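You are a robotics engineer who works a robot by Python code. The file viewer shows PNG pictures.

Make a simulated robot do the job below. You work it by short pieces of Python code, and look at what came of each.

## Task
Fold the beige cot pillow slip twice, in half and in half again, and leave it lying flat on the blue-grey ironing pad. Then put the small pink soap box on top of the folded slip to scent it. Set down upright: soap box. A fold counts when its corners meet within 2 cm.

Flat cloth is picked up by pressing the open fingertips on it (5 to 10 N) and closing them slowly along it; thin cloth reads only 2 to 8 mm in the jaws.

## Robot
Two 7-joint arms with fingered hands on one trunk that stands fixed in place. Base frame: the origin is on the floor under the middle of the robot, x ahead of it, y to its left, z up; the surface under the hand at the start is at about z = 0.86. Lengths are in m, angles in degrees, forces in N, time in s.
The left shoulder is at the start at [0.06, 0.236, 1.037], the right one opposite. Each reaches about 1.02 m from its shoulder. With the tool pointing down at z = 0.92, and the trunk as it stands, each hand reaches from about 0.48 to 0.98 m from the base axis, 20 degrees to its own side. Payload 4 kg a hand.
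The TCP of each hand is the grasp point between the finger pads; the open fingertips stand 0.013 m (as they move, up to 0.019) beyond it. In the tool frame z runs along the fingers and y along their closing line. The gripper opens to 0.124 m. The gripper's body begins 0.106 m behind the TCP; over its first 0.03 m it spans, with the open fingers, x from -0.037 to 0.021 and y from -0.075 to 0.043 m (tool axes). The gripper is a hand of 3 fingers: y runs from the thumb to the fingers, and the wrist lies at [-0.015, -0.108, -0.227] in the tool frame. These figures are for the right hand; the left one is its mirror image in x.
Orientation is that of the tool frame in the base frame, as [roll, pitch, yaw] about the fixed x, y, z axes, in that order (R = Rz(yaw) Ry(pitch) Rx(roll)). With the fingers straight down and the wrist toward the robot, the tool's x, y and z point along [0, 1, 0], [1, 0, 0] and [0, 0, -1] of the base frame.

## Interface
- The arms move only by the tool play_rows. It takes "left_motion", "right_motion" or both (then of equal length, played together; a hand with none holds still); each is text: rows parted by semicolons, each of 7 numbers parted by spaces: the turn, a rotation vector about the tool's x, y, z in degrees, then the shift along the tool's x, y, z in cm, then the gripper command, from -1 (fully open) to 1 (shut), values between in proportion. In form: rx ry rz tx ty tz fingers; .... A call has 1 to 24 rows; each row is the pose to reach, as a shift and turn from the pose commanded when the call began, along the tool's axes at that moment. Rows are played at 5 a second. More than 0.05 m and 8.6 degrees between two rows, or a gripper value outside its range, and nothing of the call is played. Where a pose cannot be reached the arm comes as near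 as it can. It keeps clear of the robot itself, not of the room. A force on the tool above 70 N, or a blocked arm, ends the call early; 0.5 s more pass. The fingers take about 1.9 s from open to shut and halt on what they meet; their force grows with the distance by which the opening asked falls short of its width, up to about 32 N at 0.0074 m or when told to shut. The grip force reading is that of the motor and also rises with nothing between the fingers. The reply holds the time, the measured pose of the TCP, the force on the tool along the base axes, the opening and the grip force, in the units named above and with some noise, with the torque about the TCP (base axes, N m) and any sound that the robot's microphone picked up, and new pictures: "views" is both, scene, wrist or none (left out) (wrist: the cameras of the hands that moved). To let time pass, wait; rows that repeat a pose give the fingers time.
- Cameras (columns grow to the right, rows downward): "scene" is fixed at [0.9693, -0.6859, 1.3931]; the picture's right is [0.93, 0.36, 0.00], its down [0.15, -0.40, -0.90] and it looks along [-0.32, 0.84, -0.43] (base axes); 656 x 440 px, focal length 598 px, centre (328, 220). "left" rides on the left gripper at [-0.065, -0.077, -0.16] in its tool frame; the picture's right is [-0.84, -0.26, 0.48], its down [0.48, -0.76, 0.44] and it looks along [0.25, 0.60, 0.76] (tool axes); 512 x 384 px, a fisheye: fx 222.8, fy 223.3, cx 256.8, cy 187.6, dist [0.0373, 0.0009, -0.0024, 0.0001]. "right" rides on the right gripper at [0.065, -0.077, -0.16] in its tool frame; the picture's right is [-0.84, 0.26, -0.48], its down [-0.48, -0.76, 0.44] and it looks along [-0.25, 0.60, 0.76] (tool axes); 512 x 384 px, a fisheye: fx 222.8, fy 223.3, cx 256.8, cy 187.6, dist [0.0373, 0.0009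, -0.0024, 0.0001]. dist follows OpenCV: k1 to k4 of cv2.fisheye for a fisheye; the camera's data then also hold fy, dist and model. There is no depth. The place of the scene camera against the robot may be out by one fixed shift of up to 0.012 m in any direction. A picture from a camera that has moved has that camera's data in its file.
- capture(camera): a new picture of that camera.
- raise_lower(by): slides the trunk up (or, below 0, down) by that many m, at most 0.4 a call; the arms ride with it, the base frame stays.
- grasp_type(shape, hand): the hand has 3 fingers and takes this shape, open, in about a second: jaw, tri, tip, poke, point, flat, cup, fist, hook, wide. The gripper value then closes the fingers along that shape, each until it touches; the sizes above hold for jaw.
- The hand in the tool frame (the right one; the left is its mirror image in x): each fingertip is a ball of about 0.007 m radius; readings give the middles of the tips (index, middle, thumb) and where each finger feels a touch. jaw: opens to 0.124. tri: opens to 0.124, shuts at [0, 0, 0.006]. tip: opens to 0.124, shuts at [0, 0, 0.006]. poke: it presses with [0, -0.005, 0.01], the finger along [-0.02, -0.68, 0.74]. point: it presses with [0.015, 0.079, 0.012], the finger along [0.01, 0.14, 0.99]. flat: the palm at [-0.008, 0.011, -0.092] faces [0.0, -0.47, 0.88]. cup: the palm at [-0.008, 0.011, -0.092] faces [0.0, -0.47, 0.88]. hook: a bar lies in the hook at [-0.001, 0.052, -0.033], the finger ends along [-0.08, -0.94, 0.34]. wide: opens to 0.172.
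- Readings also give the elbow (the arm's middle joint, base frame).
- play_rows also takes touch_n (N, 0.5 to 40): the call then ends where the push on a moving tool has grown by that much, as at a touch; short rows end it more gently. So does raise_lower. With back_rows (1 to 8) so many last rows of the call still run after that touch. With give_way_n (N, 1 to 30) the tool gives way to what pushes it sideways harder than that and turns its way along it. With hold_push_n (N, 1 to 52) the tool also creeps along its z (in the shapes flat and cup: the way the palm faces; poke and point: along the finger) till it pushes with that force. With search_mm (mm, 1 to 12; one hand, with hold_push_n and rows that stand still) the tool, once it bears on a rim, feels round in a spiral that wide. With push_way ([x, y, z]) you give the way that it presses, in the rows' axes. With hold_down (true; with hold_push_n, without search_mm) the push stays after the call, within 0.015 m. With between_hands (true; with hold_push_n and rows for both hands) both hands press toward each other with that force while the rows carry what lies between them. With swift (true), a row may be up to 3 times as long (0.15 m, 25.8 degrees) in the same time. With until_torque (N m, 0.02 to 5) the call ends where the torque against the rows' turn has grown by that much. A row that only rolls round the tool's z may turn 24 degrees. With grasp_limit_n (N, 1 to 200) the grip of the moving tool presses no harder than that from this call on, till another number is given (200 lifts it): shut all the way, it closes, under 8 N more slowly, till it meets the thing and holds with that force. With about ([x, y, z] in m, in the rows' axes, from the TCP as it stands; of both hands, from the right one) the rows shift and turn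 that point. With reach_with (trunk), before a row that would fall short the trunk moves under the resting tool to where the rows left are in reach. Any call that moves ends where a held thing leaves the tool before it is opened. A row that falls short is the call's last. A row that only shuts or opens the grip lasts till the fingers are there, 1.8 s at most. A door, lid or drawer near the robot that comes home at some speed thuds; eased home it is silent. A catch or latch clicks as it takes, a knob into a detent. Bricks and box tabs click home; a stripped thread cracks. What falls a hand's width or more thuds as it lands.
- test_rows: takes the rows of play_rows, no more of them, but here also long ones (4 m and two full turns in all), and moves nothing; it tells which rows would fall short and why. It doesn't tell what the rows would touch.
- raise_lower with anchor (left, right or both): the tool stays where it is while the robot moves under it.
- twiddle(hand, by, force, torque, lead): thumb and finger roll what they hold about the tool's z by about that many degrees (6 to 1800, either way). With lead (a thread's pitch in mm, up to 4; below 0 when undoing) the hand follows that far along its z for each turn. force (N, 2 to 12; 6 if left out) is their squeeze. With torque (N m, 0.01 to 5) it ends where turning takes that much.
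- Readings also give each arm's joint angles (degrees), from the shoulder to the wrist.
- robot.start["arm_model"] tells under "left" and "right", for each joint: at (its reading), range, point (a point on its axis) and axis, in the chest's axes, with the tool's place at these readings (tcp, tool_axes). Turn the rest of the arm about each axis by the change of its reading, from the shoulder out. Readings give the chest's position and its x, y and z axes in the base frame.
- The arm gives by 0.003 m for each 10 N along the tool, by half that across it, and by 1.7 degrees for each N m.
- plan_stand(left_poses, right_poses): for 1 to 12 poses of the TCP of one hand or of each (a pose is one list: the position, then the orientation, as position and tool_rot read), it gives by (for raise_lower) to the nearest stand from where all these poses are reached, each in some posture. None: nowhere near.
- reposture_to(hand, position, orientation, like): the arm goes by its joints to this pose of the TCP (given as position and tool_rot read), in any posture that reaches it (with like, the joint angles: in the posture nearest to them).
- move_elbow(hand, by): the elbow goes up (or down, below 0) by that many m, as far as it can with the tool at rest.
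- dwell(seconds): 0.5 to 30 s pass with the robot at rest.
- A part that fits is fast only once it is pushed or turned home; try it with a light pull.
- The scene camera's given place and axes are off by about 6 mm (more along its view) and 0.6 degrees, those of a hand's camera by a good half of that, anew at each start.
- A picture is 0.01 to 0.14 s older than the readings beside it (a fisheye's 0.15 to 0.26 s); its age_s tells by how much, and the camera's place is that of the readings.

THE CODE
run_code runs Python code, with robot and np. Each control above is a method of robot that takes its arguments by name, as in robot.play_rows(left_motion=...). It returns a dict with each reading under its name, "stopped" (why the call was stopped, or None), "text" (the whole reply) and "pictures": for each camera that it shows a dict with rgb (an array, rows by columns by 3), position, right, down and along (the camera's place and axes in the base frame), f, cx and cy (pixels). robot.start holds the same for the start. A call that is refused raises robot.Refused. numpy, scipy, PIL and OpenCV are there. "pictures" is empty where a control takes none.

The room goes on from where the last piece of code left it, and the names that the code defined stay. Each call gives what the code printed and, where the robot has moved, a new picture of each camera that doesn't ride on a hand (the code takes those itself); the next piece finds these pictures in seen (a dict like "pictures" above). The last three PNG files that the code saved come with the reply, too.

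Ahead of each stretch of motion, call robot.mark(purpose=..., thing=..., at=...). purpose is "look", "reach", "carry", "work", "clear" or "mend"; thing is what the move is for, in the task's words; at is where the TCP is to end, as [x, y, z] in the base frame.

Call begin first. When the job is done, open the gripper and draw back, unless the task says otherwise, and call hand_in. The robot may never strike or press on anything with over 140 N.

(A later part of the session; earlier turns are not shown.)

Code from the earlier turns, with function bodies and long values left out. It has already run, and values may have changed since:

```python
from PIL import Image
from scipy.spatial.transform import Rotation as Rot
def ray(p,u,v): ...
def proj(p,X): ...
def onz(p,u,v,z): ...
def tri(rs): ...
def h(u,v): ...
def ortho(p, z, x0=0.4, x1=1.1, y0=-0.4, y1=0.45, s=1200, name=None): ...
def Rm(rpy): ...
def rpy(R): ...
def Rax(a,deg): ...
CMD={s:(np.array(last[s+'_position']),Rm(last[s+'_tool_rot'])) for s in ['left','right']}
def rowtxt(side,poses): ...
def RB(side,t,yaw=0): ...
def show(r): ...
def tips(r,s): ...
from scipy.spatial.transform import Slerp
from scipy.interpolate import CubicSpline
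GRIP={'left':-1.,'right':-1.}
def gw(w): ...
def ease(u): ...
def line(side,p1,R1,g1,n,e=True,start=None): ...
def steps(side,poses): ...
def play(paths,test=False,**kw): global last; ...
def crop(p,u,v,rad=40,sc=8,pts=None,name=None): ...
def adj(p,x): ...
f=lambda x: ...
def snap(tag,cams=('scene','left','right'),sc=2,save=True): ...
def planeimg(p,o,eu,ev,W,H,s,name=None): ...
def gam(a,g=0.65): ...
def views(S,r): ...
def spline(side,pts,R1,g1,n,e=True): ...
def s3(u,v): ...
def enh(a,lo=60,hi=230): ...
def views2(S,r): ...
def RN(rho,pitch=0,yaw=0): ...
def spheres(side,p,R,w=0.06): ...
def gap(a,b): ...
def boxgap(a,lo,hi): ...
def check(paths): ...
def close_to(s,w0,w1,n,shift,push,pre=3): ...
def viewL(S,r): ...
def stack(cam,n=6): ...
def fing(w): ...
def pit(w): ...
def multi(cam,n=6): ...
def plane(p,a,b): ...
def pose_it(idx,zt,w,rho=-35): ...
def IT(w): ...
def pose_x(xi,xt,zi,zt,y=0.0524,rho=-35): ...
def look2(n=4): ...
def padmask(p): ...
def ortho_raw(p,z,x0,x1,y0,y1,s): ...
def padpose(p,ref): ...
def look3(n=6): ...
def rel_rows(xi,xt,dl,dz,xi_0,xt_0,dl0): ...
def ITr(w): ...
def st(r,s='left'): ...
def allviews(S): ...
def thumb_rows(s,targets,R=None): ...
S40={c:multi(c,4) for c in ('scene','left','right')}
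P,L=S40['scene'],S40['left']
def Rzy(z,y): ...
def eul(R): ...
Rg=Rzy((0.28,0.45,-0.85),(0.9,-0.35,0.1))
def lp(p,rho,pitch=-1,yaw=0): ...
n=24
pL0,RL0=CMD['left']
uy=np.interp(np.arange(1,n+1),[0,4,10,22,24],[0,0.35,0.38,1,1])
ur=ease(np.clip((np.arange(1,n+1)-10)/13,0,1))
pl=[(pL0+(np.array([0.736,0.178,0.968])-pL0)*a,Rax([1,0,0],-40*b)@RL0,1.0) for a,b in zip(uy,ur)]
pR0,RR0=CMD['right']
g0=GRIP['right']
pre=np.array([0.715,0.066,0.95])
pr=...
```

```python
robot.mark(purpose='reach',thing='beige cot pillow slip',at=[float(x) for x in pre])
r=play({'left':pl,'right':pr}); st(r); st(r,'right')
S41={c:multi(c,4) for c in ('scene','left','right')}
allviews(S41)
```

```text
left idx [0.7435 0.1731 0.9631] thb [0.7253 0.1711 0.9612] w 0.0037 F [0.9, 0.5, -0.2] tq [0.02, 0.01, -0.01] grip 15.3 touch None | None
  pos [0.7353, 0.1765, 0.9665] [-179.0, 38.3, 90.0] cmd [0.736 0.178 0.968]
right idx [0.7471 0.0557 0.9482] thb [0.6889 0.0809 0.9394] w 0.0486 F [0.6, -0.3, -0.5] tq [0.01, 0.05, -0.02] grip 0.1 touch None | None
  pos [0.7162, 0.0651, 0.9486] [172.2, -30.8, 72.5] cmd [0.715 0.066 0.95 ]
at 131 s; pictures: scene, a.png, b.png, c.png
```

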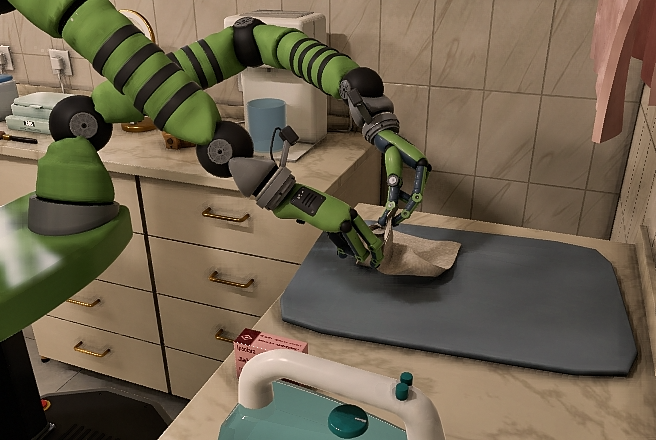

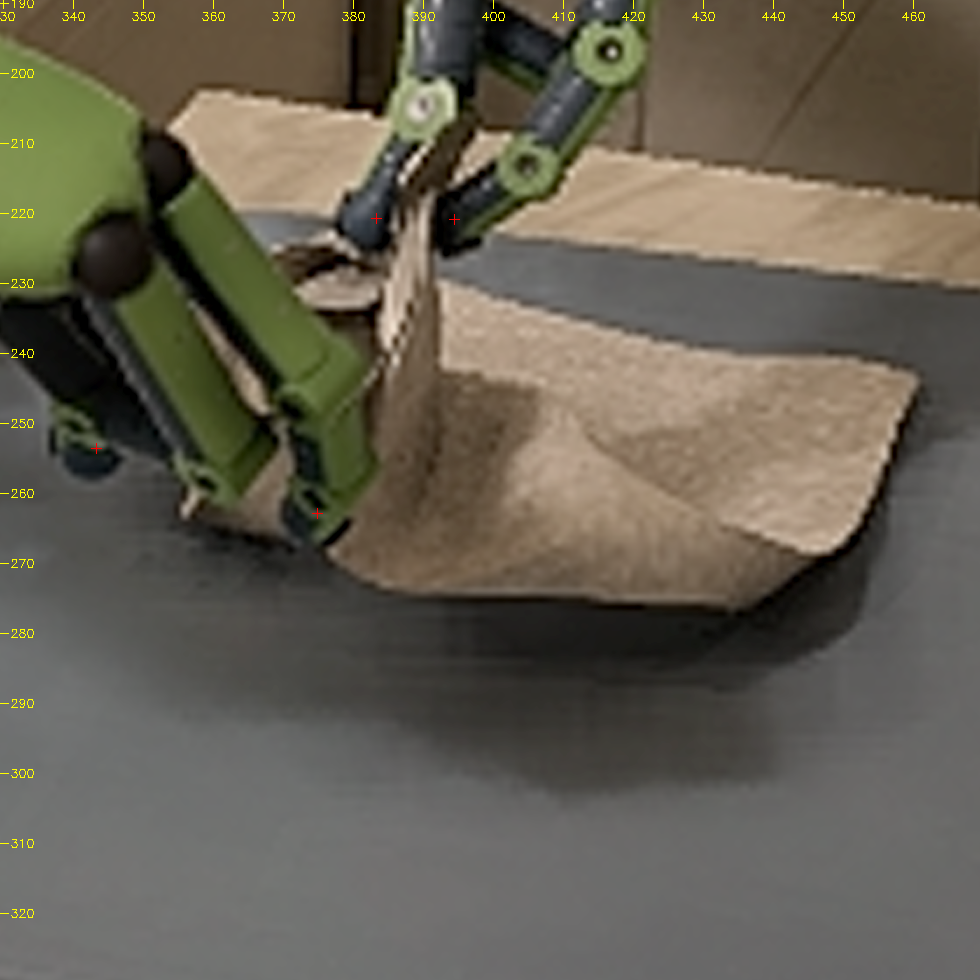

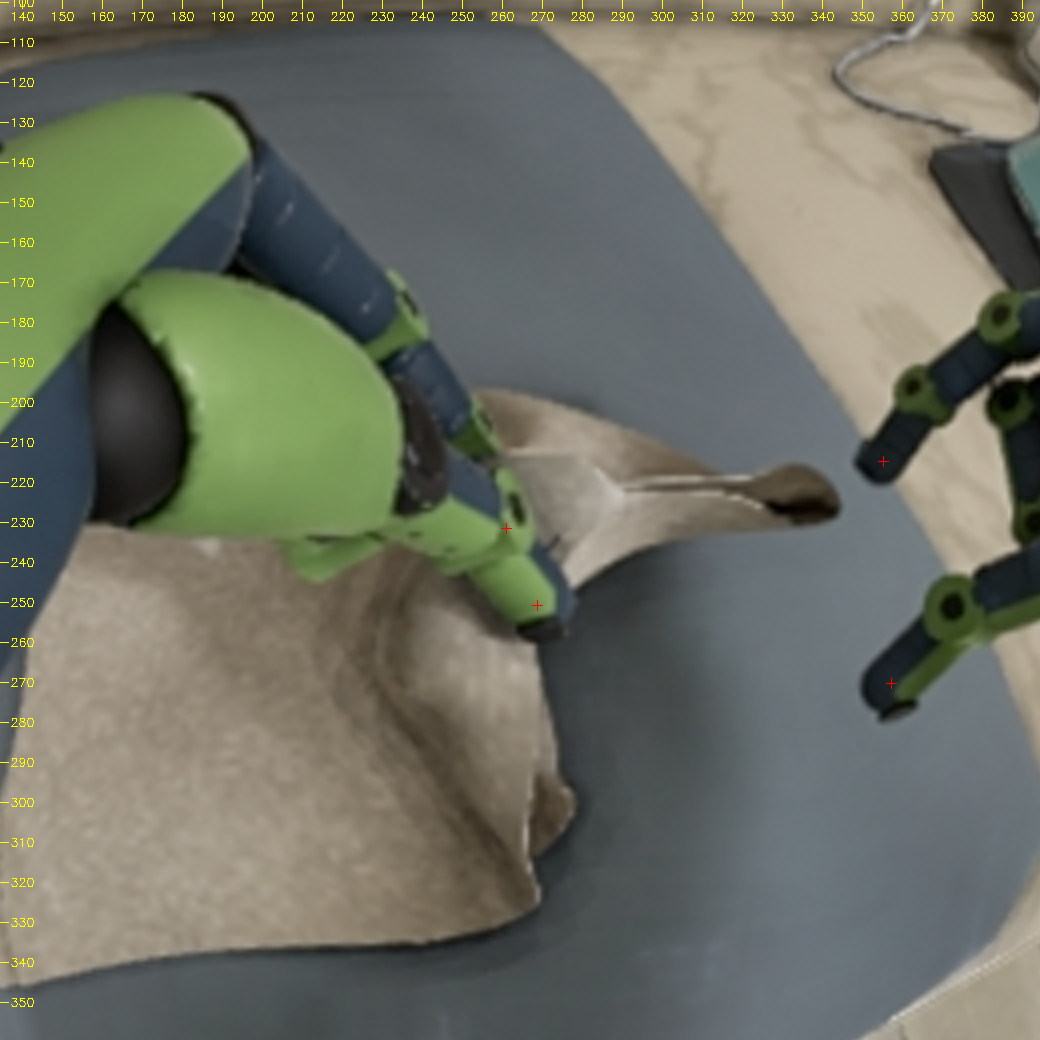

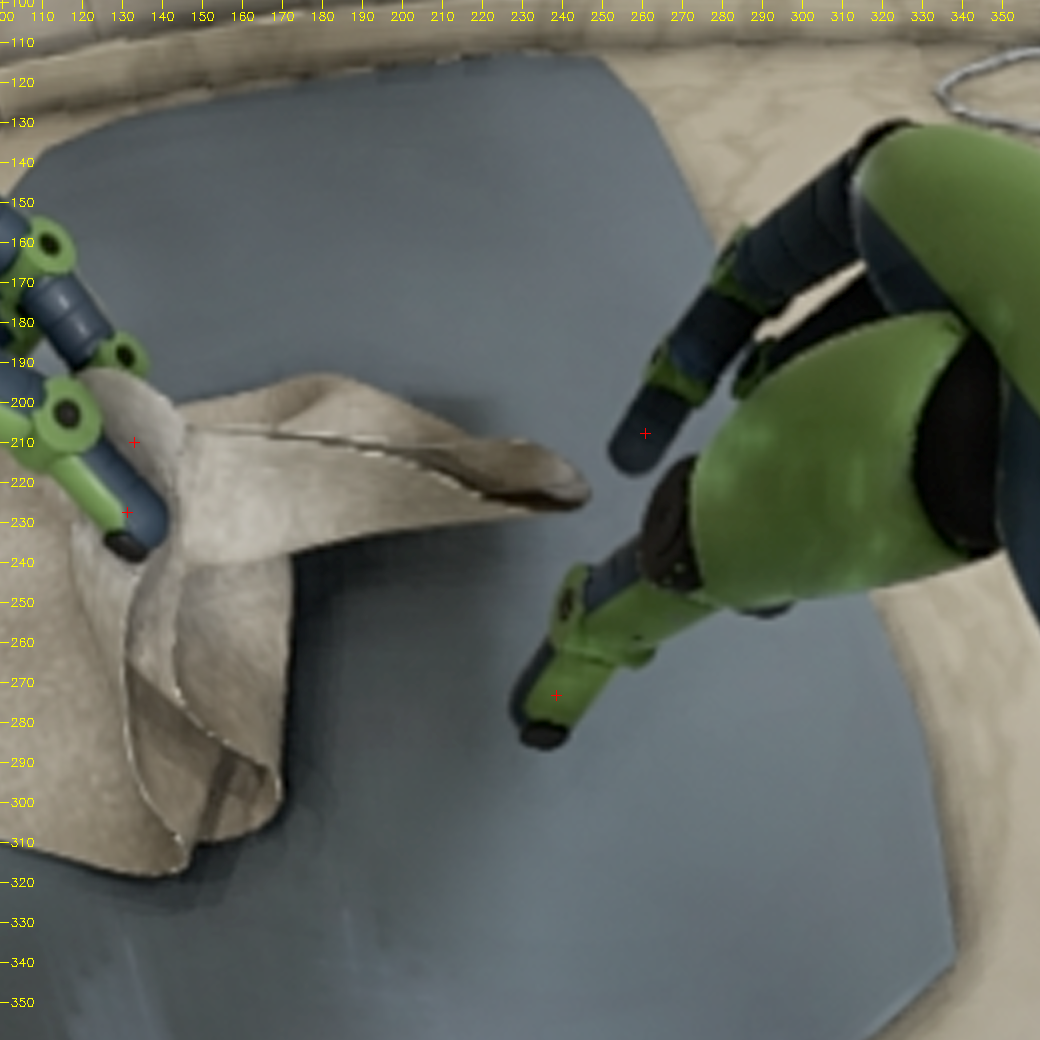

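```python
P,L,Rr=S41['scene'],S41['left'],S41['right']
for nm,a,b in [('C',(344.5,225.5),(247.3,223)),('neck',(322,220),(203,213.5)),('Tcorner',(290,222.5),(145.5,206.5))]:
    X,e=tri([ray(L,*a),ray(Rr,*b)]); print(nm,np.round(X,4),np.round(e,4),np.round(proj(P,X[None])[0],1))
# crease: rays of the scene silhouette against the right camera's far outline
for uv in [(379,270),(388,274),(400,274.5),(420,275.5),(435,276)]:
    o,d=ray(P,*uv); zs=np.array([0.885,0.895,0.905,0.915,0.925]); X=np.array([o+d*(z-o[2])/d[2] for z in zs])
    print(uv,[(tuple(np.round(x,3)),tuple(np.round(u))) for x,u in zip(X.tolist(),proj(Rr,X).tolist())][::2])
Image.fromarray(Rr['rgb']).resize((1280,960),Image.LANCZOS).save('b.png')
Image.fromarray(L['rgb']).resize((1280,960),Image.LANCZOS).save('c.png')
```

```text
C [0.7412 0.069  0.9368] [0.0013 0.0013] [373.5 264.7]
neck [0.7437 0.1075 0.9556] [0.0028 0.0028] [382.9 242.6]
Tcorner [0.7369 0.1524 0.978 ] [0.0026 0.0026] [387.3 217.1]
(379, 270) [((np.float64(0.729), np.float64(0.142), np.float64(0.885)), (np.float64(184.0), np.float64(262.0))), ((np.float64(0.739), np.float64(0.109), np.float64(0.905)), (np.float64(211.0), np.float64(244.0))), ((np.float64(0.748), np.float64(0.076), np.float64(0.925)), (np.float64(240.0), np.float64(224.0)))]
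(388, 274) [((np.float64(0.747), np.float64(0.135), np.float64(0.885)), (np.float64(191.0), np.float64(249.0))), ((np.float64(0.755), np.float64(0.102), np.float64(0.905)), (np.float64(217.0), np.float64(231.0))), ((np.float64(0.764), np.float64(0.07), np.float64(0.925)), (np.float64(245.0), np.float64(211.0)))]
(400, 274.5) [((np.float64(0.765), np.float64(0.141), np.float64(0.885)), (np.float64(188.0), np.float64(235.0))), ((np.float64(0.773), np.float64(0.108), np.float64(0.905)), (np.float64(212.0), np.float64(218.0))), ((np.float64(0.781), np.float64(0.075), np.float64(0.925)), (np.float64(240.0), np.float64(199.0)))]
(420, 275.5) [((np.float64(0.796), np.float64(0.149), np.float64(0.885)), (np.float64(184.0), np.float64(216.0))), ((np.float64(0.803), np.float64(0.116), np.float64(0.905)), (np.float64(206.0), np.float64(199.0))), ((np.float64(0.81), np.float64(0.082), np.float64(0.925)), (np.float64(232.0), np.float64(182.0)))]
(435, 276) [((np.float64(0.819), np.float64(0.156), np.float64(0.885)), (np.float64(180.0), np.float64(203.0))), ((np.float64(0.825), np.float64(0.122), np.float64(0.905)), (np.float64(202.0), np.float64(187.0))), ((np.float64(0.831), np.float64(0.089), np.float64(0.925)), (np.float64(226.0), np.float64(171.0)))]
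at 131 s; pictures: b.png, c.png
```

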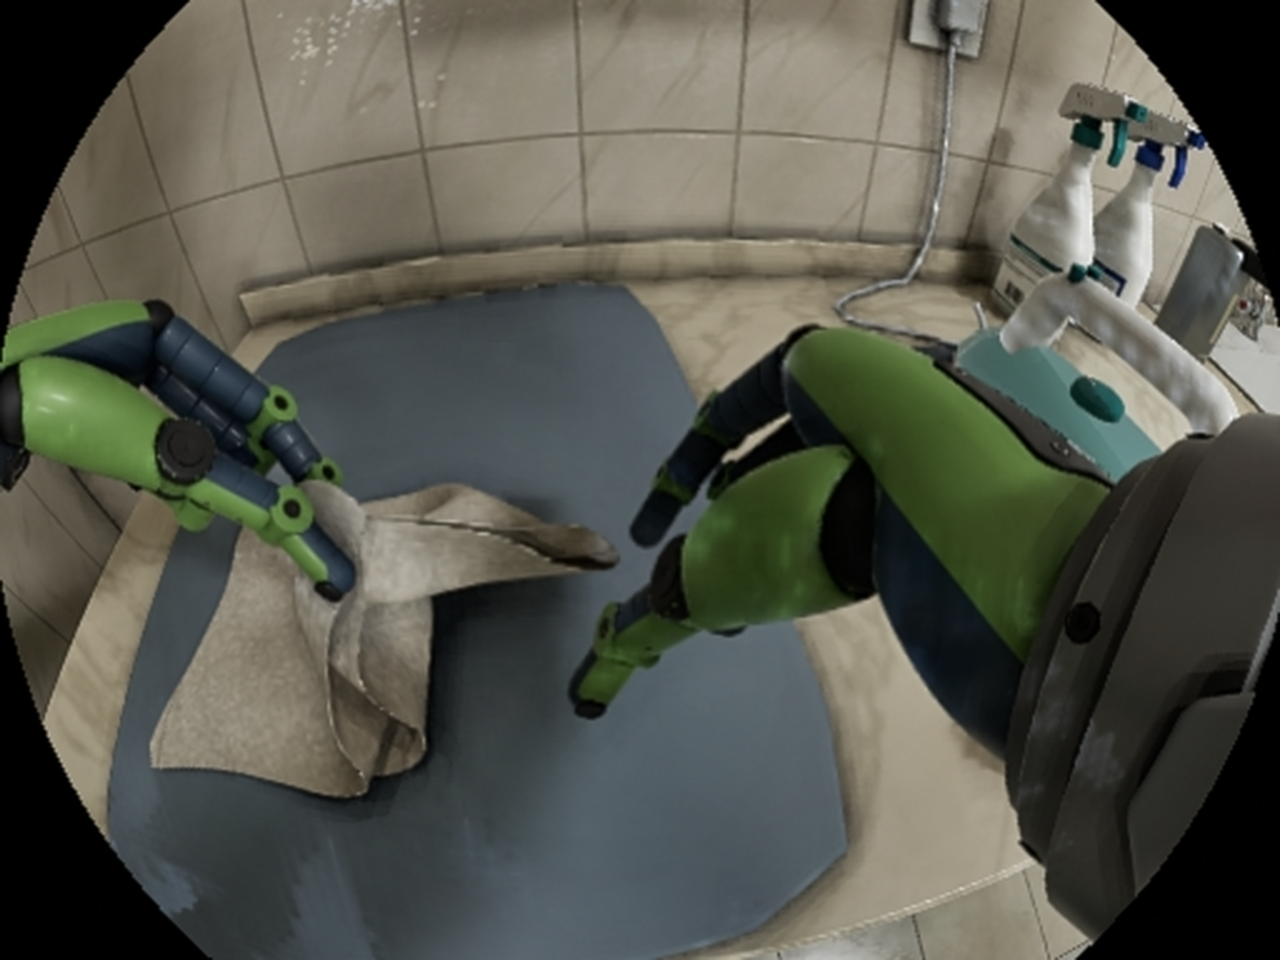

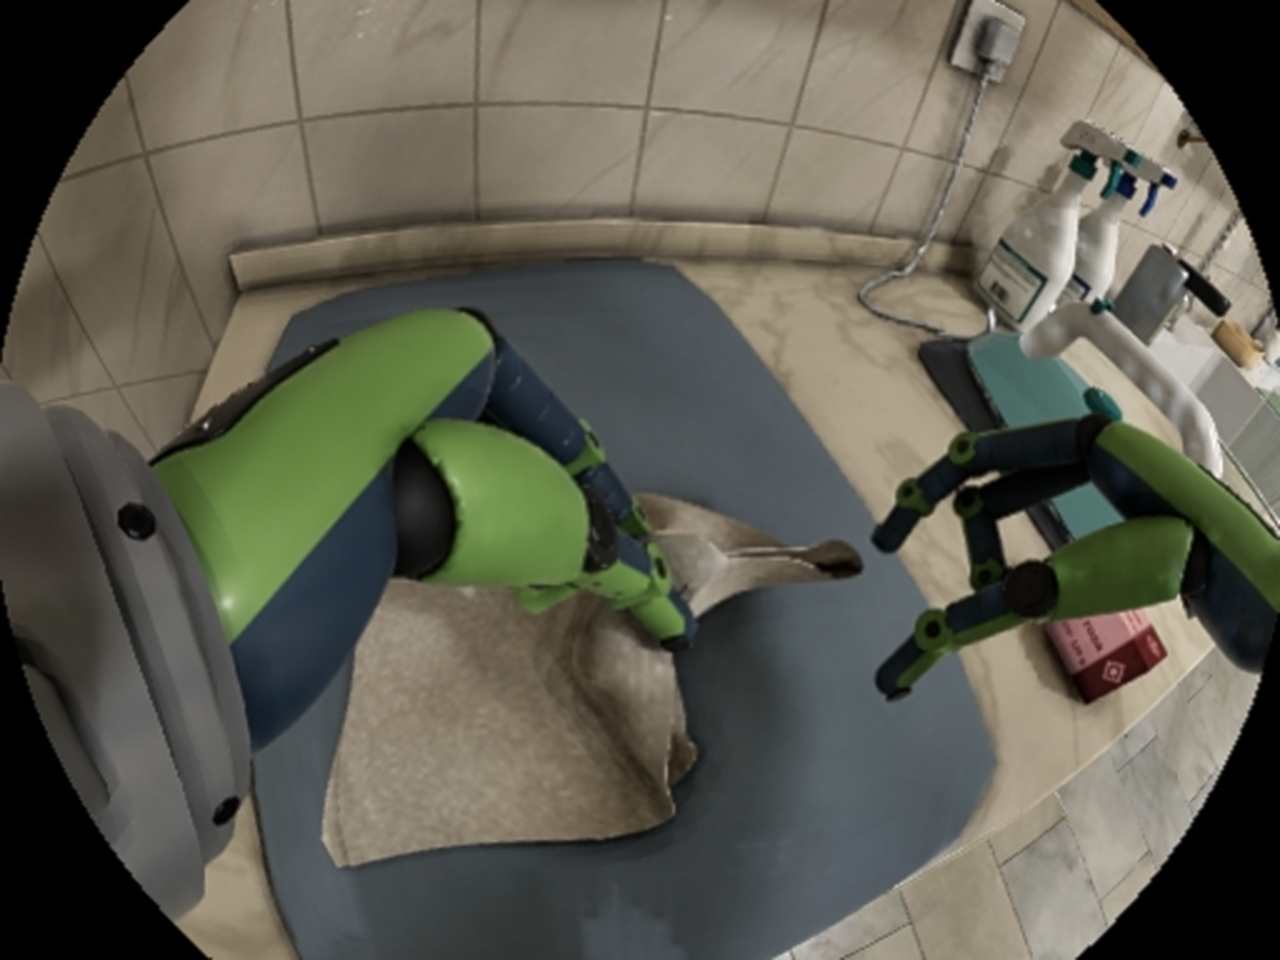

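```python
print('left corners',[np.round(onz(L,u/2.5-0.3,v/2.5-0.3,0.875),4) for u,v in [(322,837),(338,867)]],[np.round(onz(Rr,u/2.5-0.3,v/2.5-0.3,0.875),4) for u,v in [(151,742),(151,766)]])
C=np.array([0.7412,0.069,0.9368]); nn=np.array([0.87,-0.25,0.42]);nn/=np.linalg.norm(nn); bb=np.array([0.33,0.935,-0.12]); bb-=nn*(bb@nn); bb/=np.linalg.norm(bb); tt=np.cross(bb,nn)
al=np.radians(22); Rp=Rzy(np.cos(al)*tt+np.sin(al)*bb,nn)
pin=C+0.024*bb; pT=pin-Rp@np.array([0,-0.0007,0.0065]); print(pin,pT,np.round(Rp,2))
CMD['right']=(np.array(r['right_position']),Rm(r['right_tool_rot']))
pr=spline('right',[(0.735,0.071,0.949),pT],Rp,gw(0.036),8)
pr+=[(pT,Rp,gw(w)) for w in (0.026,0.016,0.007,0,0,0)]
print([np.round((p+R@IT((1-g)*0.062)[0]-C)@nn,3) for p,R,g in pr])
check({'right':pr})
robot.mark(purpose='reach',thing='beige cot pillow slip',at=[float(x) for x in pT])
r=play({'right':pr}); st(r); st(r,'right')
S42={c:multi(c,4) for c in ('scene','left','right')}
allviews(S42)
```

```text
left corners [array([0.6846, 0.3242, 0.875 ]), array([0.6709, 0.3184, 0.875 ])] [array([0.6831, 0.3157, 0.875 ]), array([0.6705, 0.3114, 0.875 ])]
[0.74906792 0.09148572 0.93388652] [0.74668674 0.09049844 0.93989445] [[ 0.17  0.87  0.46]
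 [ 0.96 -0.25  0.12]
 [ 0.22  0.42 -0.88]]
[np.float64(0.014), np.float64(0.019), np.float64(0.024), np.float64(0.027), np.float64(0.028), np.float64(0.027), np.float64(0.026), np.float64(0.025), np.float64(0.02), np.float64(0.015), np.float64(0.011), np.float64(0.007), np.float64(0.007), np.float64(0.007)]
hands [0.088 0.086 0.083 0.08  0.071 0.066 0.063 0.06  0.06  0.06  0.06  0.06
 0.06  0.06 ]
right {'soap': np.float64(0.146), 'iron': np.float64(0.193), 'handle': np.float64(0.206)} top(body) 0.067
left idx [0.7435 0.1731 0.963 ] thb [0.7253 0.1711 0.9611] w 0.0037 F [-0.1, -0.7, -0.5] tq [-0.03, 0.0, -0.02] grip 15.0 touch None | None
  pos [0.7353, 0.1765, 0.9664] [-179.0, 38.3, 90.0] cmd [0.736 0.178 0.968]
right idx [0.7528 0.0908 0.941 ] thb [0.7404 0.0961 0.9304] w 0.0092 F [1.0, 0.9, 1.3] tq [-0.01, -0.04, 0.0] grip 15.2 touch None | None
  pos [0.7451, 0.0924, 0.9408] [154.5, -13.4, 80.0] cmd [0.7467 0.0905 0.9399]
at 136 s; pictures: scene, a.png, b.png, c.png
```

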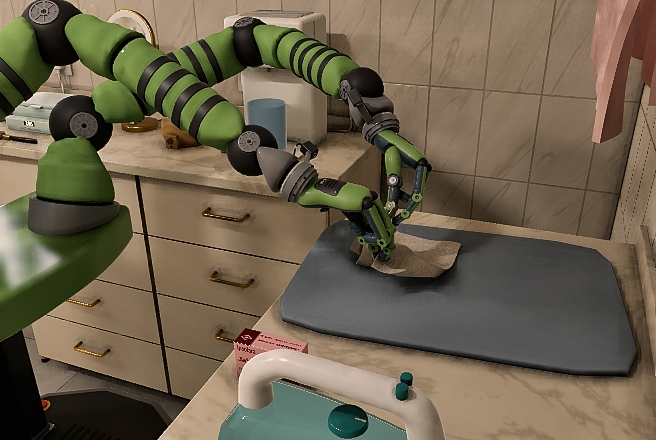

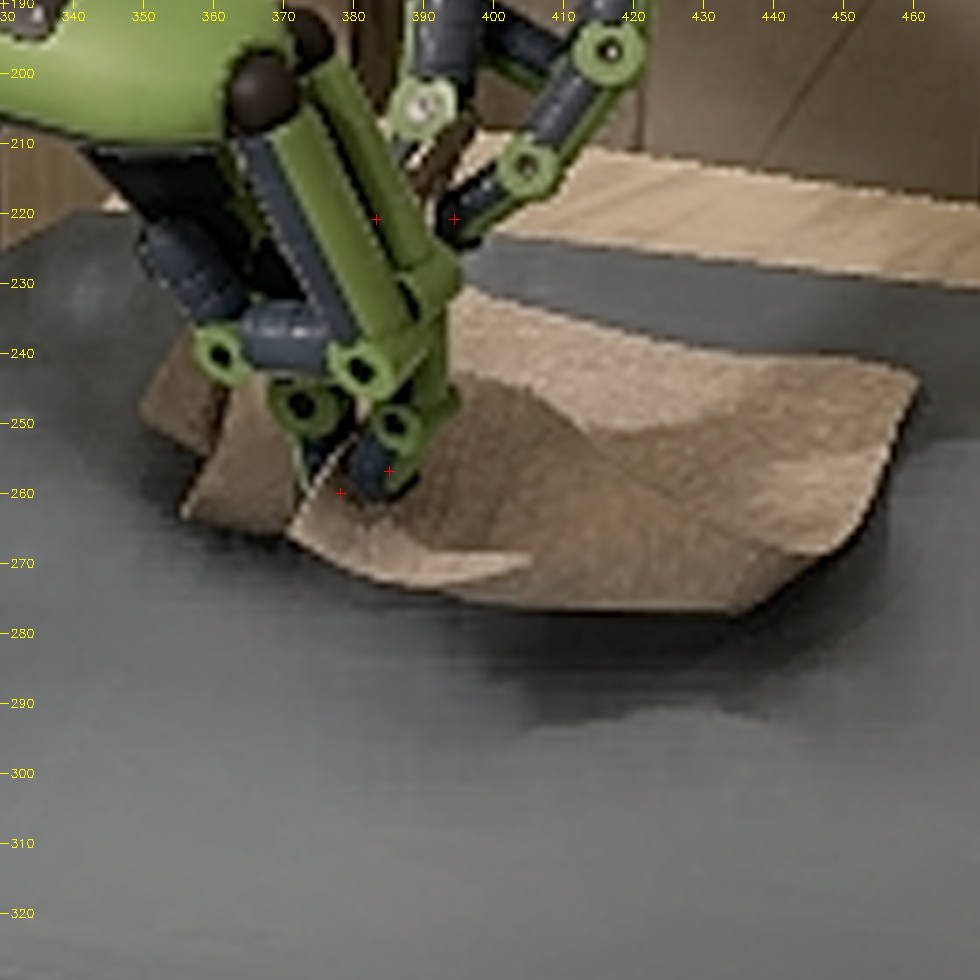

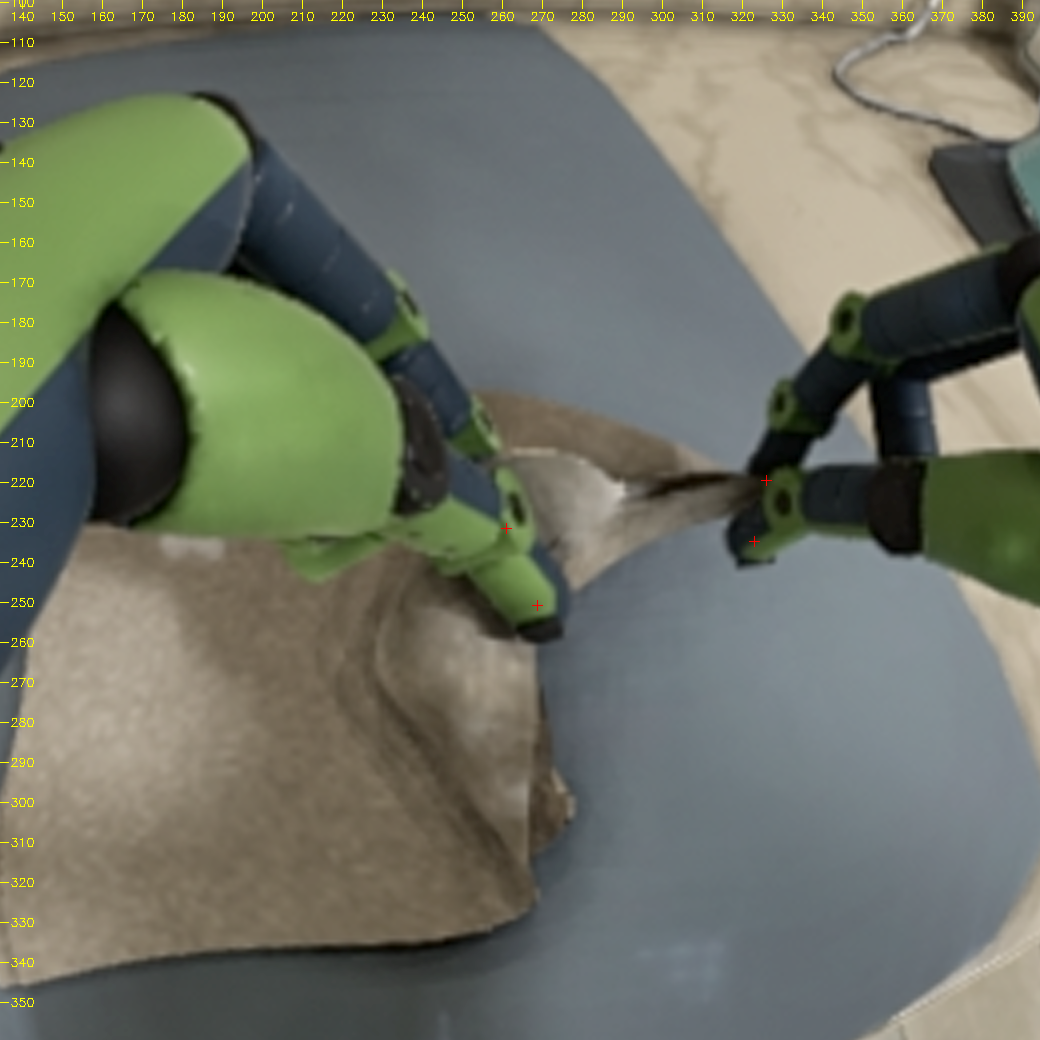

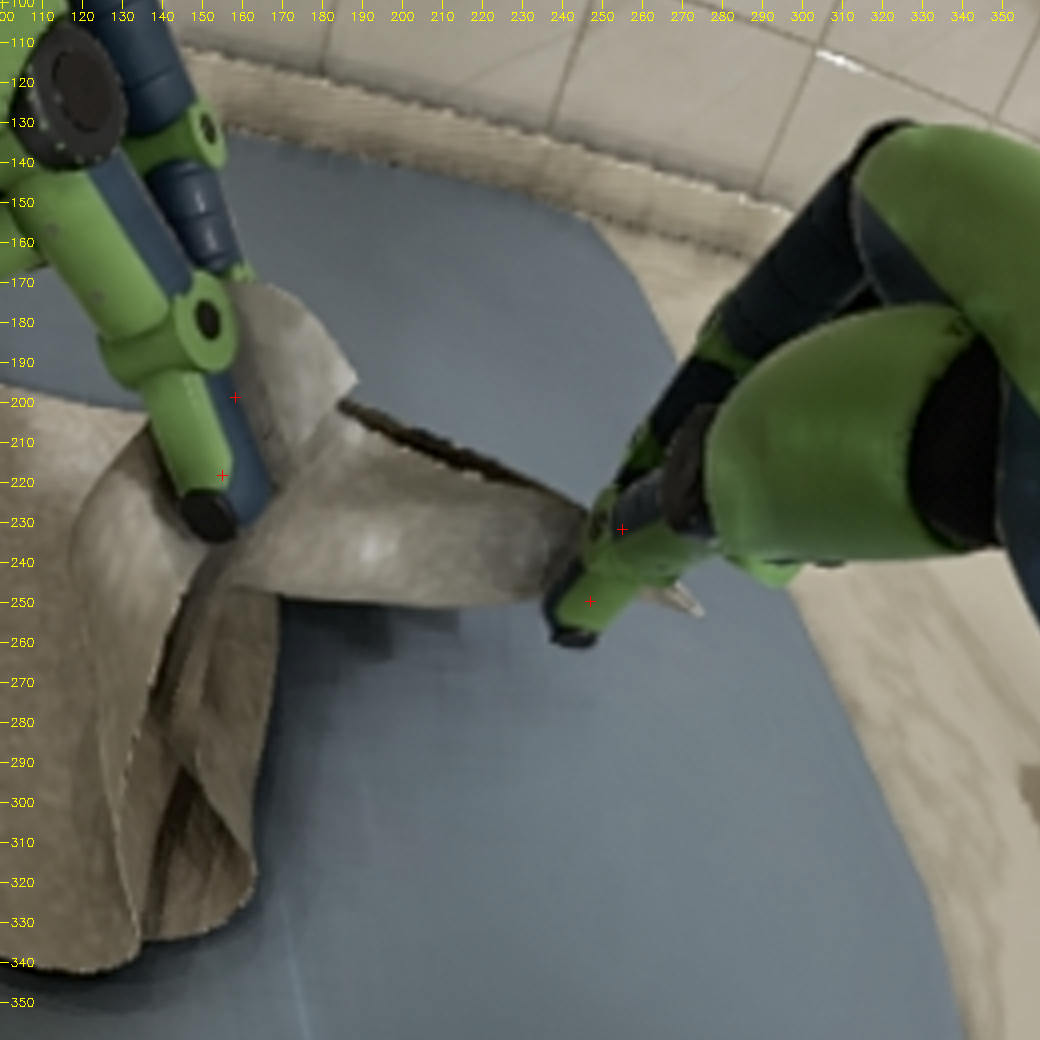

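```python
TL=np.array([0,-0.0008,0.006]); TR=np.array([0,-0.0007,0.0065])
CMD['right']=(np.array(r['right_position']),Rm(r['right_tool_rot'])); CMD['left']=(np.array(r['left_position']),Rm(r['left_tool_rot']))
P0=CMD['left'][0]+CMD['left'][1]@TL; Q0=CMD['right'][0]+CMD['right'][1]@TR; print(P0,Q0,np.linalg.norm(P0-Q0))
def pin_path(s,pts,Rs,ts,n,off,e=True):
    p0,R0=CMD[s]; W=np.vstack([p0+R0@off,pts]); cs=CubicSpline(np.r_[0,ts],W,bc_type='natural'); sl=Slerp(np.r_[0,ts],Rot.from_matrix([R0]+Rs))
    u=np.arange(1,n+1)/n; u=ease(u) if e else u; u=np.minimum(u,1)
    return [(cs(k)-sl(k).as_matrix()@off,sl(k).as_matrix(),GRIP[s]) for k in u]
Rw=RB('right',40); Rmid=Slerp([0,1],Rot.from_matrix([CMD['right'][1],Rw]))(0.5).as_matrix()
n=20
pr=pin_path('right',[(0.784,0.115,0.966),(0.811,0.185,0.982)],[Rmid,Rw],[0.5,1],n,TR)
pl=pin_path('left',[(0.733,0.183,0.967),(0.732,0.207,0.967)],[RN(47,-1),RN(58,-1)],[0.5,1],n,TL)
print('PQ',np.round([np.linalg.norm(a[0]+a[1]@TL-b[0]-b[1]@TR) for a,b in zip(pl,pr)],3))
print('QM',np.round([np.linalg.norm(np.array([0.832,0.17,0.878])-b[0]-b[1]@TR) for b in pr],3))
check({'left':pl,'right':pr}); t=play({'left':pl,'right':pr},test=True)
```

```text
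[0.73439541 0.17279055 0.96170302] [0.74748182 0.09343153 0.93479976] 0.08481092232045825
PQ [0.085 0.085 0.084 0.084 0.084 0.085 0.085 0.085 0.085 0.085 0.084 0.084
 0.083 0.082 0.082 0.082 0.082 0.083 0.083 0.083]
QM [0.127 0.127 0.126 0.124 0.123 0.121 0.12  0.118 0.116 0.114 0.112 0.109
 0.107 0.106 0.105 0.105 0.105 0.106 0.107 0.107]
hands [0.059 0.059 0.059 0.06  0.061 0.062 0.063 0.063 0.06  0.056 0.05  0.044
 0.038 0.032 0.026 0.021 0.017 0.015 0.013 0.013]
left {'soap': np.float64(0.287), 'iron': np.float64(0.35), 'handle': np.float64(0.389)} top(body) 0.096
right {'soap': np.float64(0.191), 'iron': np.float64(0.242), 'handle': np.float64(0.239)} top(body) 0.074
{'left': (np.float64(0.0035), np.float64(1.47)), 'right': (np.float64(0.0108), np.float64(7.09))}
every row is in reach
left fingertips at the last pose, as now bent (base frame): [[0.741, 0.208, 0.969], [0.729, 0.278, 1.001], [0.723, 0.206, 0.968]]
right fingertips at the last pose, as now bent (base frame): [[0.809, 0.192, 0.984], [0.772, 0.18, 1.042], [0.811, 0.176, 0.98]]
at 136 s; pictures: scene
```

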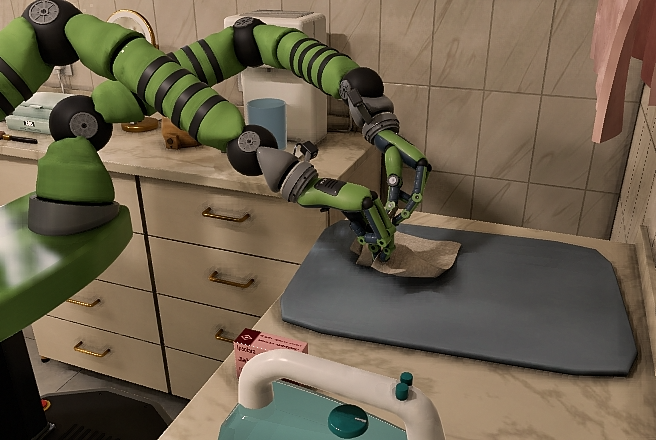

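```python
def worst(pl_,pr_):
    A=spheres('left',*pl_[:2],w=0.004);B=spheres('right',*pr_[:2],w=0.004)
    d=[(round(np.linalg.norm(a[0]-b[0])-a[1]-b[1],3),i,j) for i,a in enumerate(A) for j,b in enumerate(B)]
    return sorted(d)[:2]
def PP(p,R,off): return (np.array(p)-R@off,R,1.0)
for t in (25,32,40):
  for ln in (0,12):
    Rq=Rax([1,0,0],ln)@RB('right',t)
    print(t,ln,worst(PP((0.732,0.207,0.965),RN(60,-1),TL),PP((0.803,0.173,0.99),Rq,TR)),worst(PP((0.731,0.275,0.915),RN(80,-1),TL),PP((0.803,0.245,0.948),Rq,TR)))
for t in (25,32):
    Rq=RB('right',t)
    ps=[PP((0.784,0.115,0.968),Rmid,TR),PP((0.803,0.173,0.99),Rq,TR),PP((0.803,0.245,0.948),Rq,TR)]
    pl_=[PP((0.733,0.183,0.967),RN(47,-1),TL),PP((0.732,0.207,0.965),RN(60,-1),TL),PP((0.731,0.275,0.915),RN(80,-1),TL)]
    q=robot.test_rows(right_motion=rowtxt('right',ps),left_motion=rowtxt('left',pl_)); print(t,[l[:330] for l in q['text'].split('\n') if 'fingertips' not in l])
```

```text
25 0 [(np.float64(0.034), 5, 5), (np.float64(0.034), 5, 6)] [(np.float64(0.054), 5, 5), (np.float64(0.055), 5, 6)]
25 12 [(np.float64(0.045), 5, 5), (np.float64(0.046), 5, 6)] [(np.float64(0.059), 9, 9), (np.float64(0.062), 5, 9)]
32 0 [(np.float64(0.031), 5, 5), (np.float64(0.031), 5, 6)] [(np.float64(0.051), 5, 5), (np.float64(0.052), 5, 6)]
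32 12 [(np.float64(0.042), 5, 5), (np.float64(0.042), 5, 6)] [(np.float64(0.059), 9, 9), (np.float64(0.061), 5, 5)]
40 0 [(np.float64(0.027), 5, 6), (np.float64(0.028), 5, 5)] [(np.float64(0.047), 5, 5), (np.float64(0.048), 5, 6)]
40 12 [(np.float64(0.038), 5, 5), (np.float64(0.039), 5, 6)] [(np.float64(0.057), 5, 5), (np.float64(0.058), 9, 5)]
25 ['every row is in reach']
32 ['every row is in reach']
at 136 s; pictures: scene
```

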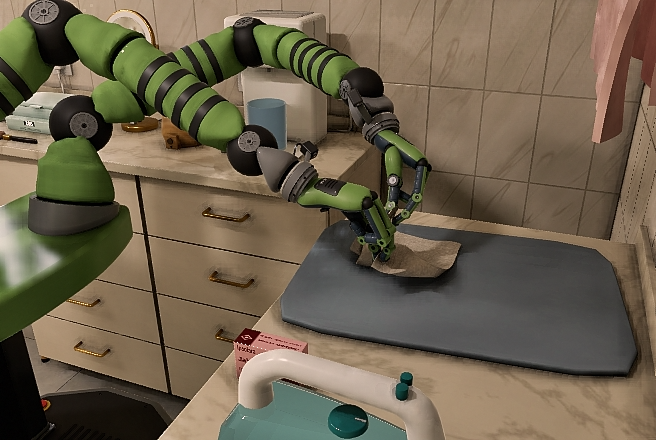

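```python
Rw=RB('right',32); Rmid=Slerp([0,1],Rot.from_matrix([CMD['right'][1],Rw]))(0.5).as_matrix()
n=19
pr=pin_path('right',[(0.781,0.113,0.968),(0.805,0.176,0.988)],[Rmid,Rw],[0.5,1],n,TR)
pl=pin_path('left',[(0.733,0.183,0.966),(0.732,0.209,0.964)],[RN(48,-1),RN(60,-1)],[0.5,1],n,TL)
print('PQ',np.round([np.linalg.norm(a[0]+a[1]@TL-b[0]-b[1]@TR) for a,b in zip(pl,pr)],3)); print(steps('right',pr))
robot.mark(purpose='work',thing='beige cot pillow slip',at=[float(x) for x in pr[-1][0]])
r=play({'left':pl,'right':pr}); st(r); st(r,'right')
S43={c:multi(c,4) for c in ('scene','left','right')}
def allviews2(S):
    TP=np.vstack([tips(r,'left')[[0,2]],tips(r,'right')[[0,2]]])
    Image.fromarray(gam(crop(S['scene'],408,235,65,8,TP),0.8)).save('a.png')
    Image.fromarray(gam(S['left']['rgb'],0.85)).resize((1280,960),Image.LANCZOS).save('b.png')
    Image.fromarray(gam(S['right']['rgb'],0.85)).resize((1280,960),Image.LANCZOS).save('c.png')
allviews2(S43)
```

```text
PQ [0.085 0.084 0.084 0.084 0.084 0.084 0.085 0.085 0.085 0.085 0.084 0.084
 0.083 0.083 0.083 0.083 0.083 0.084 0.084]
(np.float64(0.0104), np.float64(7.4))
left idx [0.7417 0.2112 0.9643] thb [0.7247 0.2086 0.9638] w 0.0032 F [2.2, -0.1, -0.5] tq [-0.03, 0.01, 0.05] grip 14.8 touch None | None
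  pos [0.7334, 0.2154, 0.9662] [-178.2, 59.8, 91.9] cmd [0.7329 0.2142 0.967 ]
right idx [0.804  0.1844 0.9905] thb [0.807  0.1692 0.9872] w 0.0075 F [-1.5, 0.3, -0.3] tq [0.0, 0.05, 0.02] grip 14.9 touch None | None
  pos [0.8031, 0.1771, 0.9944] [180.0, 31.8, -179.8] cmd [0.8016 0.1767 0.9935]
at 141 s; pictures: scene, a.png, b.png, c.png
```

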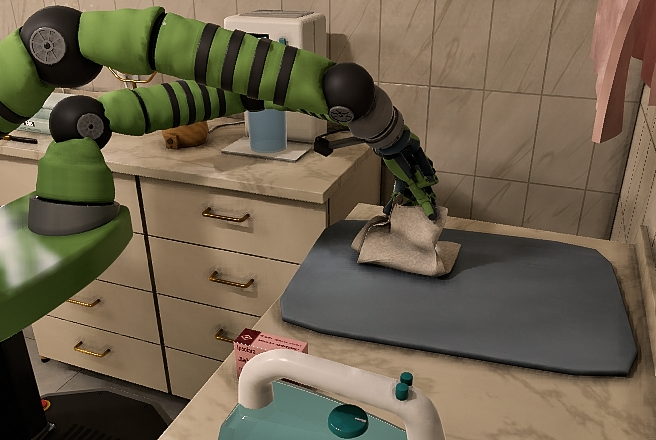

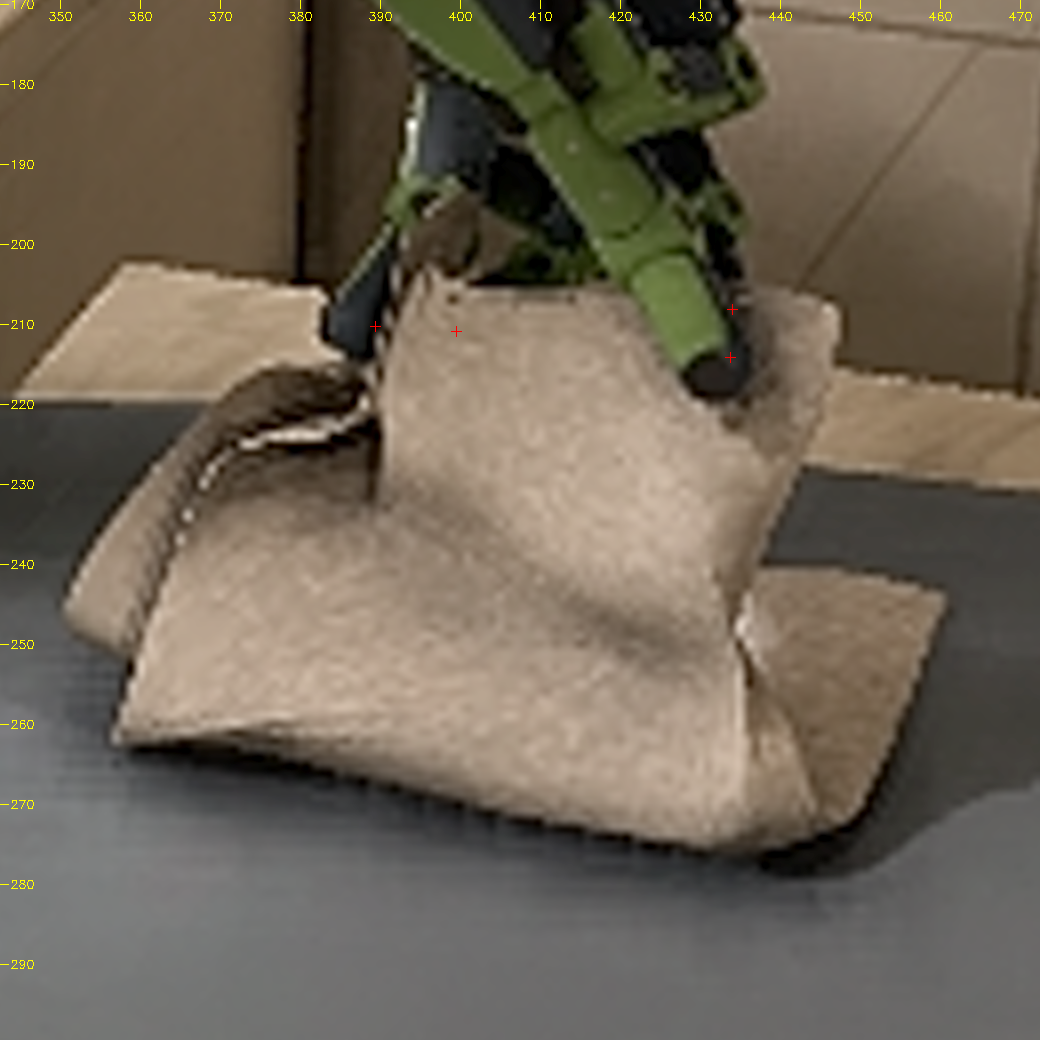

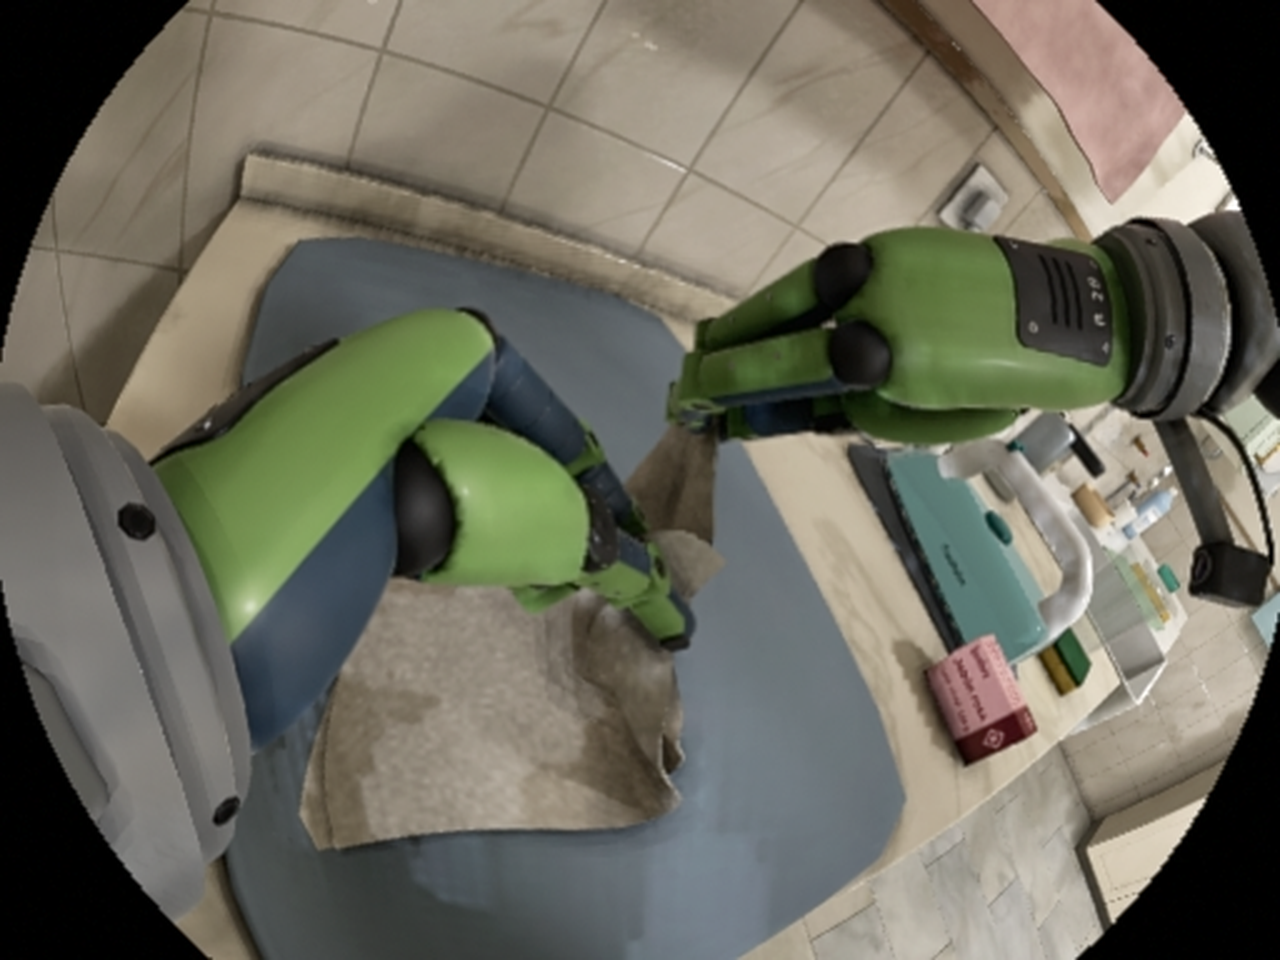

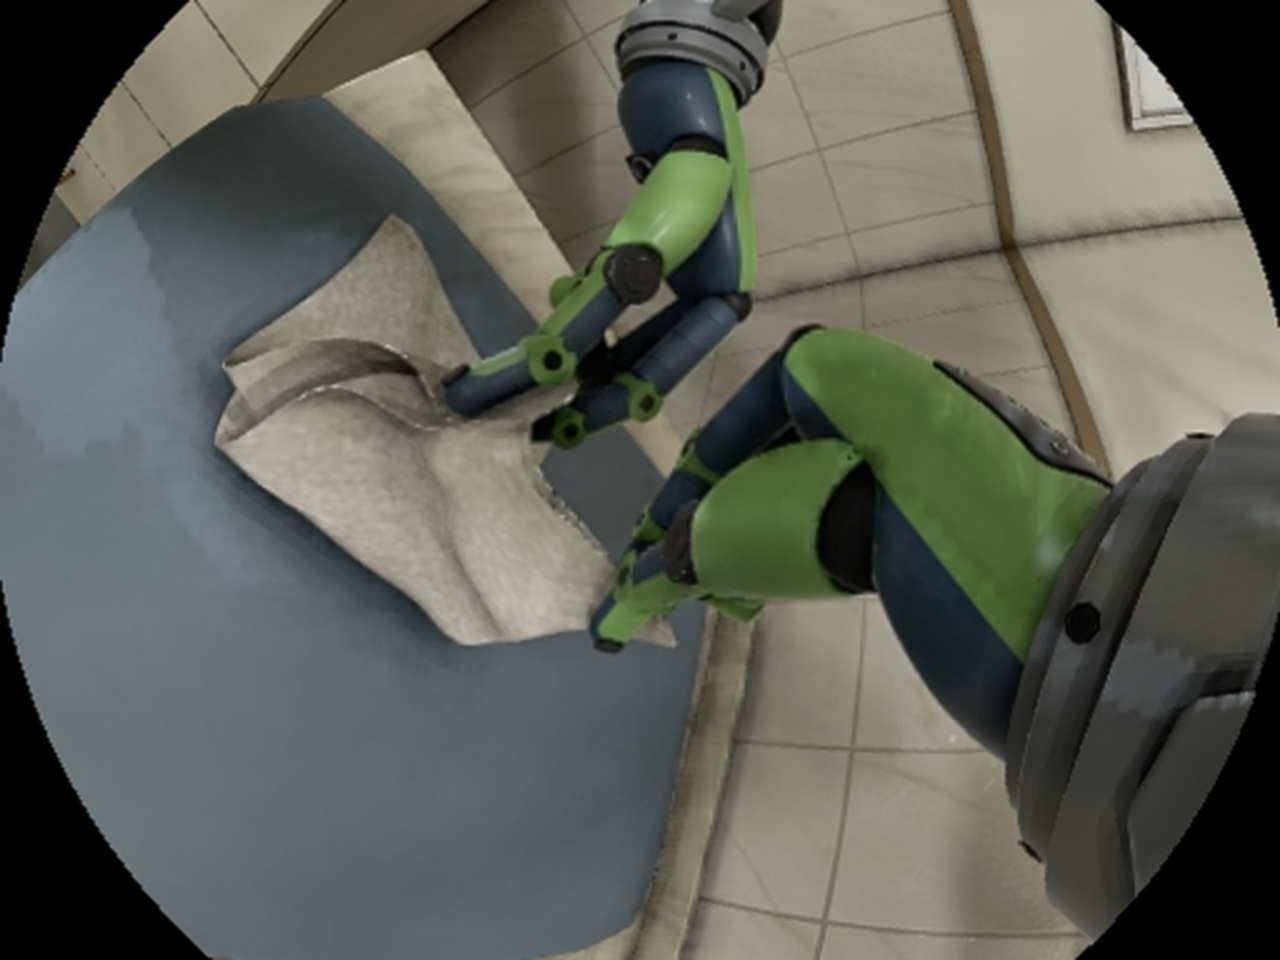

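```python
n=13
pl=pin_path('left',[(0.7325,0.248,0.950),(0.732,0.279,0.916)],[RN(71,-1),RN(80,-1)],[0.5,1],n,TL)
pr=pin_path('right',[(0.802,0.215,0.974),(0.801,0.250,0.943)],[RB('right',35),RB('right',38)],[0.5,1],n,TR)
print('PQ',np.round([np.linalg.norm(a[0]+a[1]@TL-b[0]-b[1]@TR) for a,b in zip(pl,pr)],3)); check({'left':pl,'right':pr})
t=play({'left':pl,'right':pr},test=True)
if 'every row is in reach' in t['text']:
    robot.mark(purpose='work',thing='beige cot pillow slip',at=[float(x) for x in pl[-1][0]])
    r=play({'left':pl,'right':pr}); st(r); st(r,'right')
    S44={c:multi(c,4) for c in ('scene','left','right')}; allviews2(S44)
```

```text
PQ [0.084 0.083 0.083 0.082 0.081 0.081 0.08  0.08  0.08  0.08  0.08  0.08
 0.08 ]
hands [0.031 0.032 0.032 0.034 0.035 0.036 0.038 0.039 0.04  0.041 0.042 0.043
 0.043]
left {'soap': np.float64(0.323), 'iron': np.float64(0.387), 'handle': np.float64(0.426)} top(body) 0.022
right {'soap': np.float64(0.256), 'iron': np.float64(0.3), 'handle': np.float64(0.29)} top(body) 0.087
{'left': (np.float64(0.0098), np.float64(2.26)), 'right': (np.float64(0.0098), np.float64(0.62))}
every row is in reach
left fingertips at the last pose, as now bent (base frame): [[0.741, 0.281, 0.918], [0.729, 0.357, 0.921], [0.724, 0.279, 0.917]]
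right fingertips at the last pose, as now bent (base frame): [[0.799, 0.258, 0.944], [0.76, 0.245, 1.009], [0.801, 0.242, 0.94]]
left idx [0.7403 0.2693 0.9362] thb [0.7233 0.2667 0.9363] w 0.0032 F [0.3, -0.4, -0.2] tq [-0.01, 0.0, 0.03] grip 15.2 touch None | stopped in row 11 (left hand): the arm was blocked (forearm on something outside); the commanded pose is now the measured one
  pos [0.732, 0.2739, 0.9368] [-178.6, 75.9, 91.4] cmd [0.732  0.2739 0.9368]
right idx [0.7975 0.2433 0.9575] thb [0.8016 0.228  0.9549] w 0.006 F [1.1, 0.4, -0.4] tq [-0.02, 0.0, -0.01] grip 14.8 touch None | stopped in row 11 (left hand): the arm was blocked (forearm on something outside); the commanded pose is now the measured one
  pos [0.7963, 0.236, 0.9613] [-179.9, 36.3, -179.8] cmd [0.7963 0.236  0.9613]
at 145 s; hardest press of base, trunk or arm so far: 45 N; pictures: scene, a.png, b.png, c.png
```

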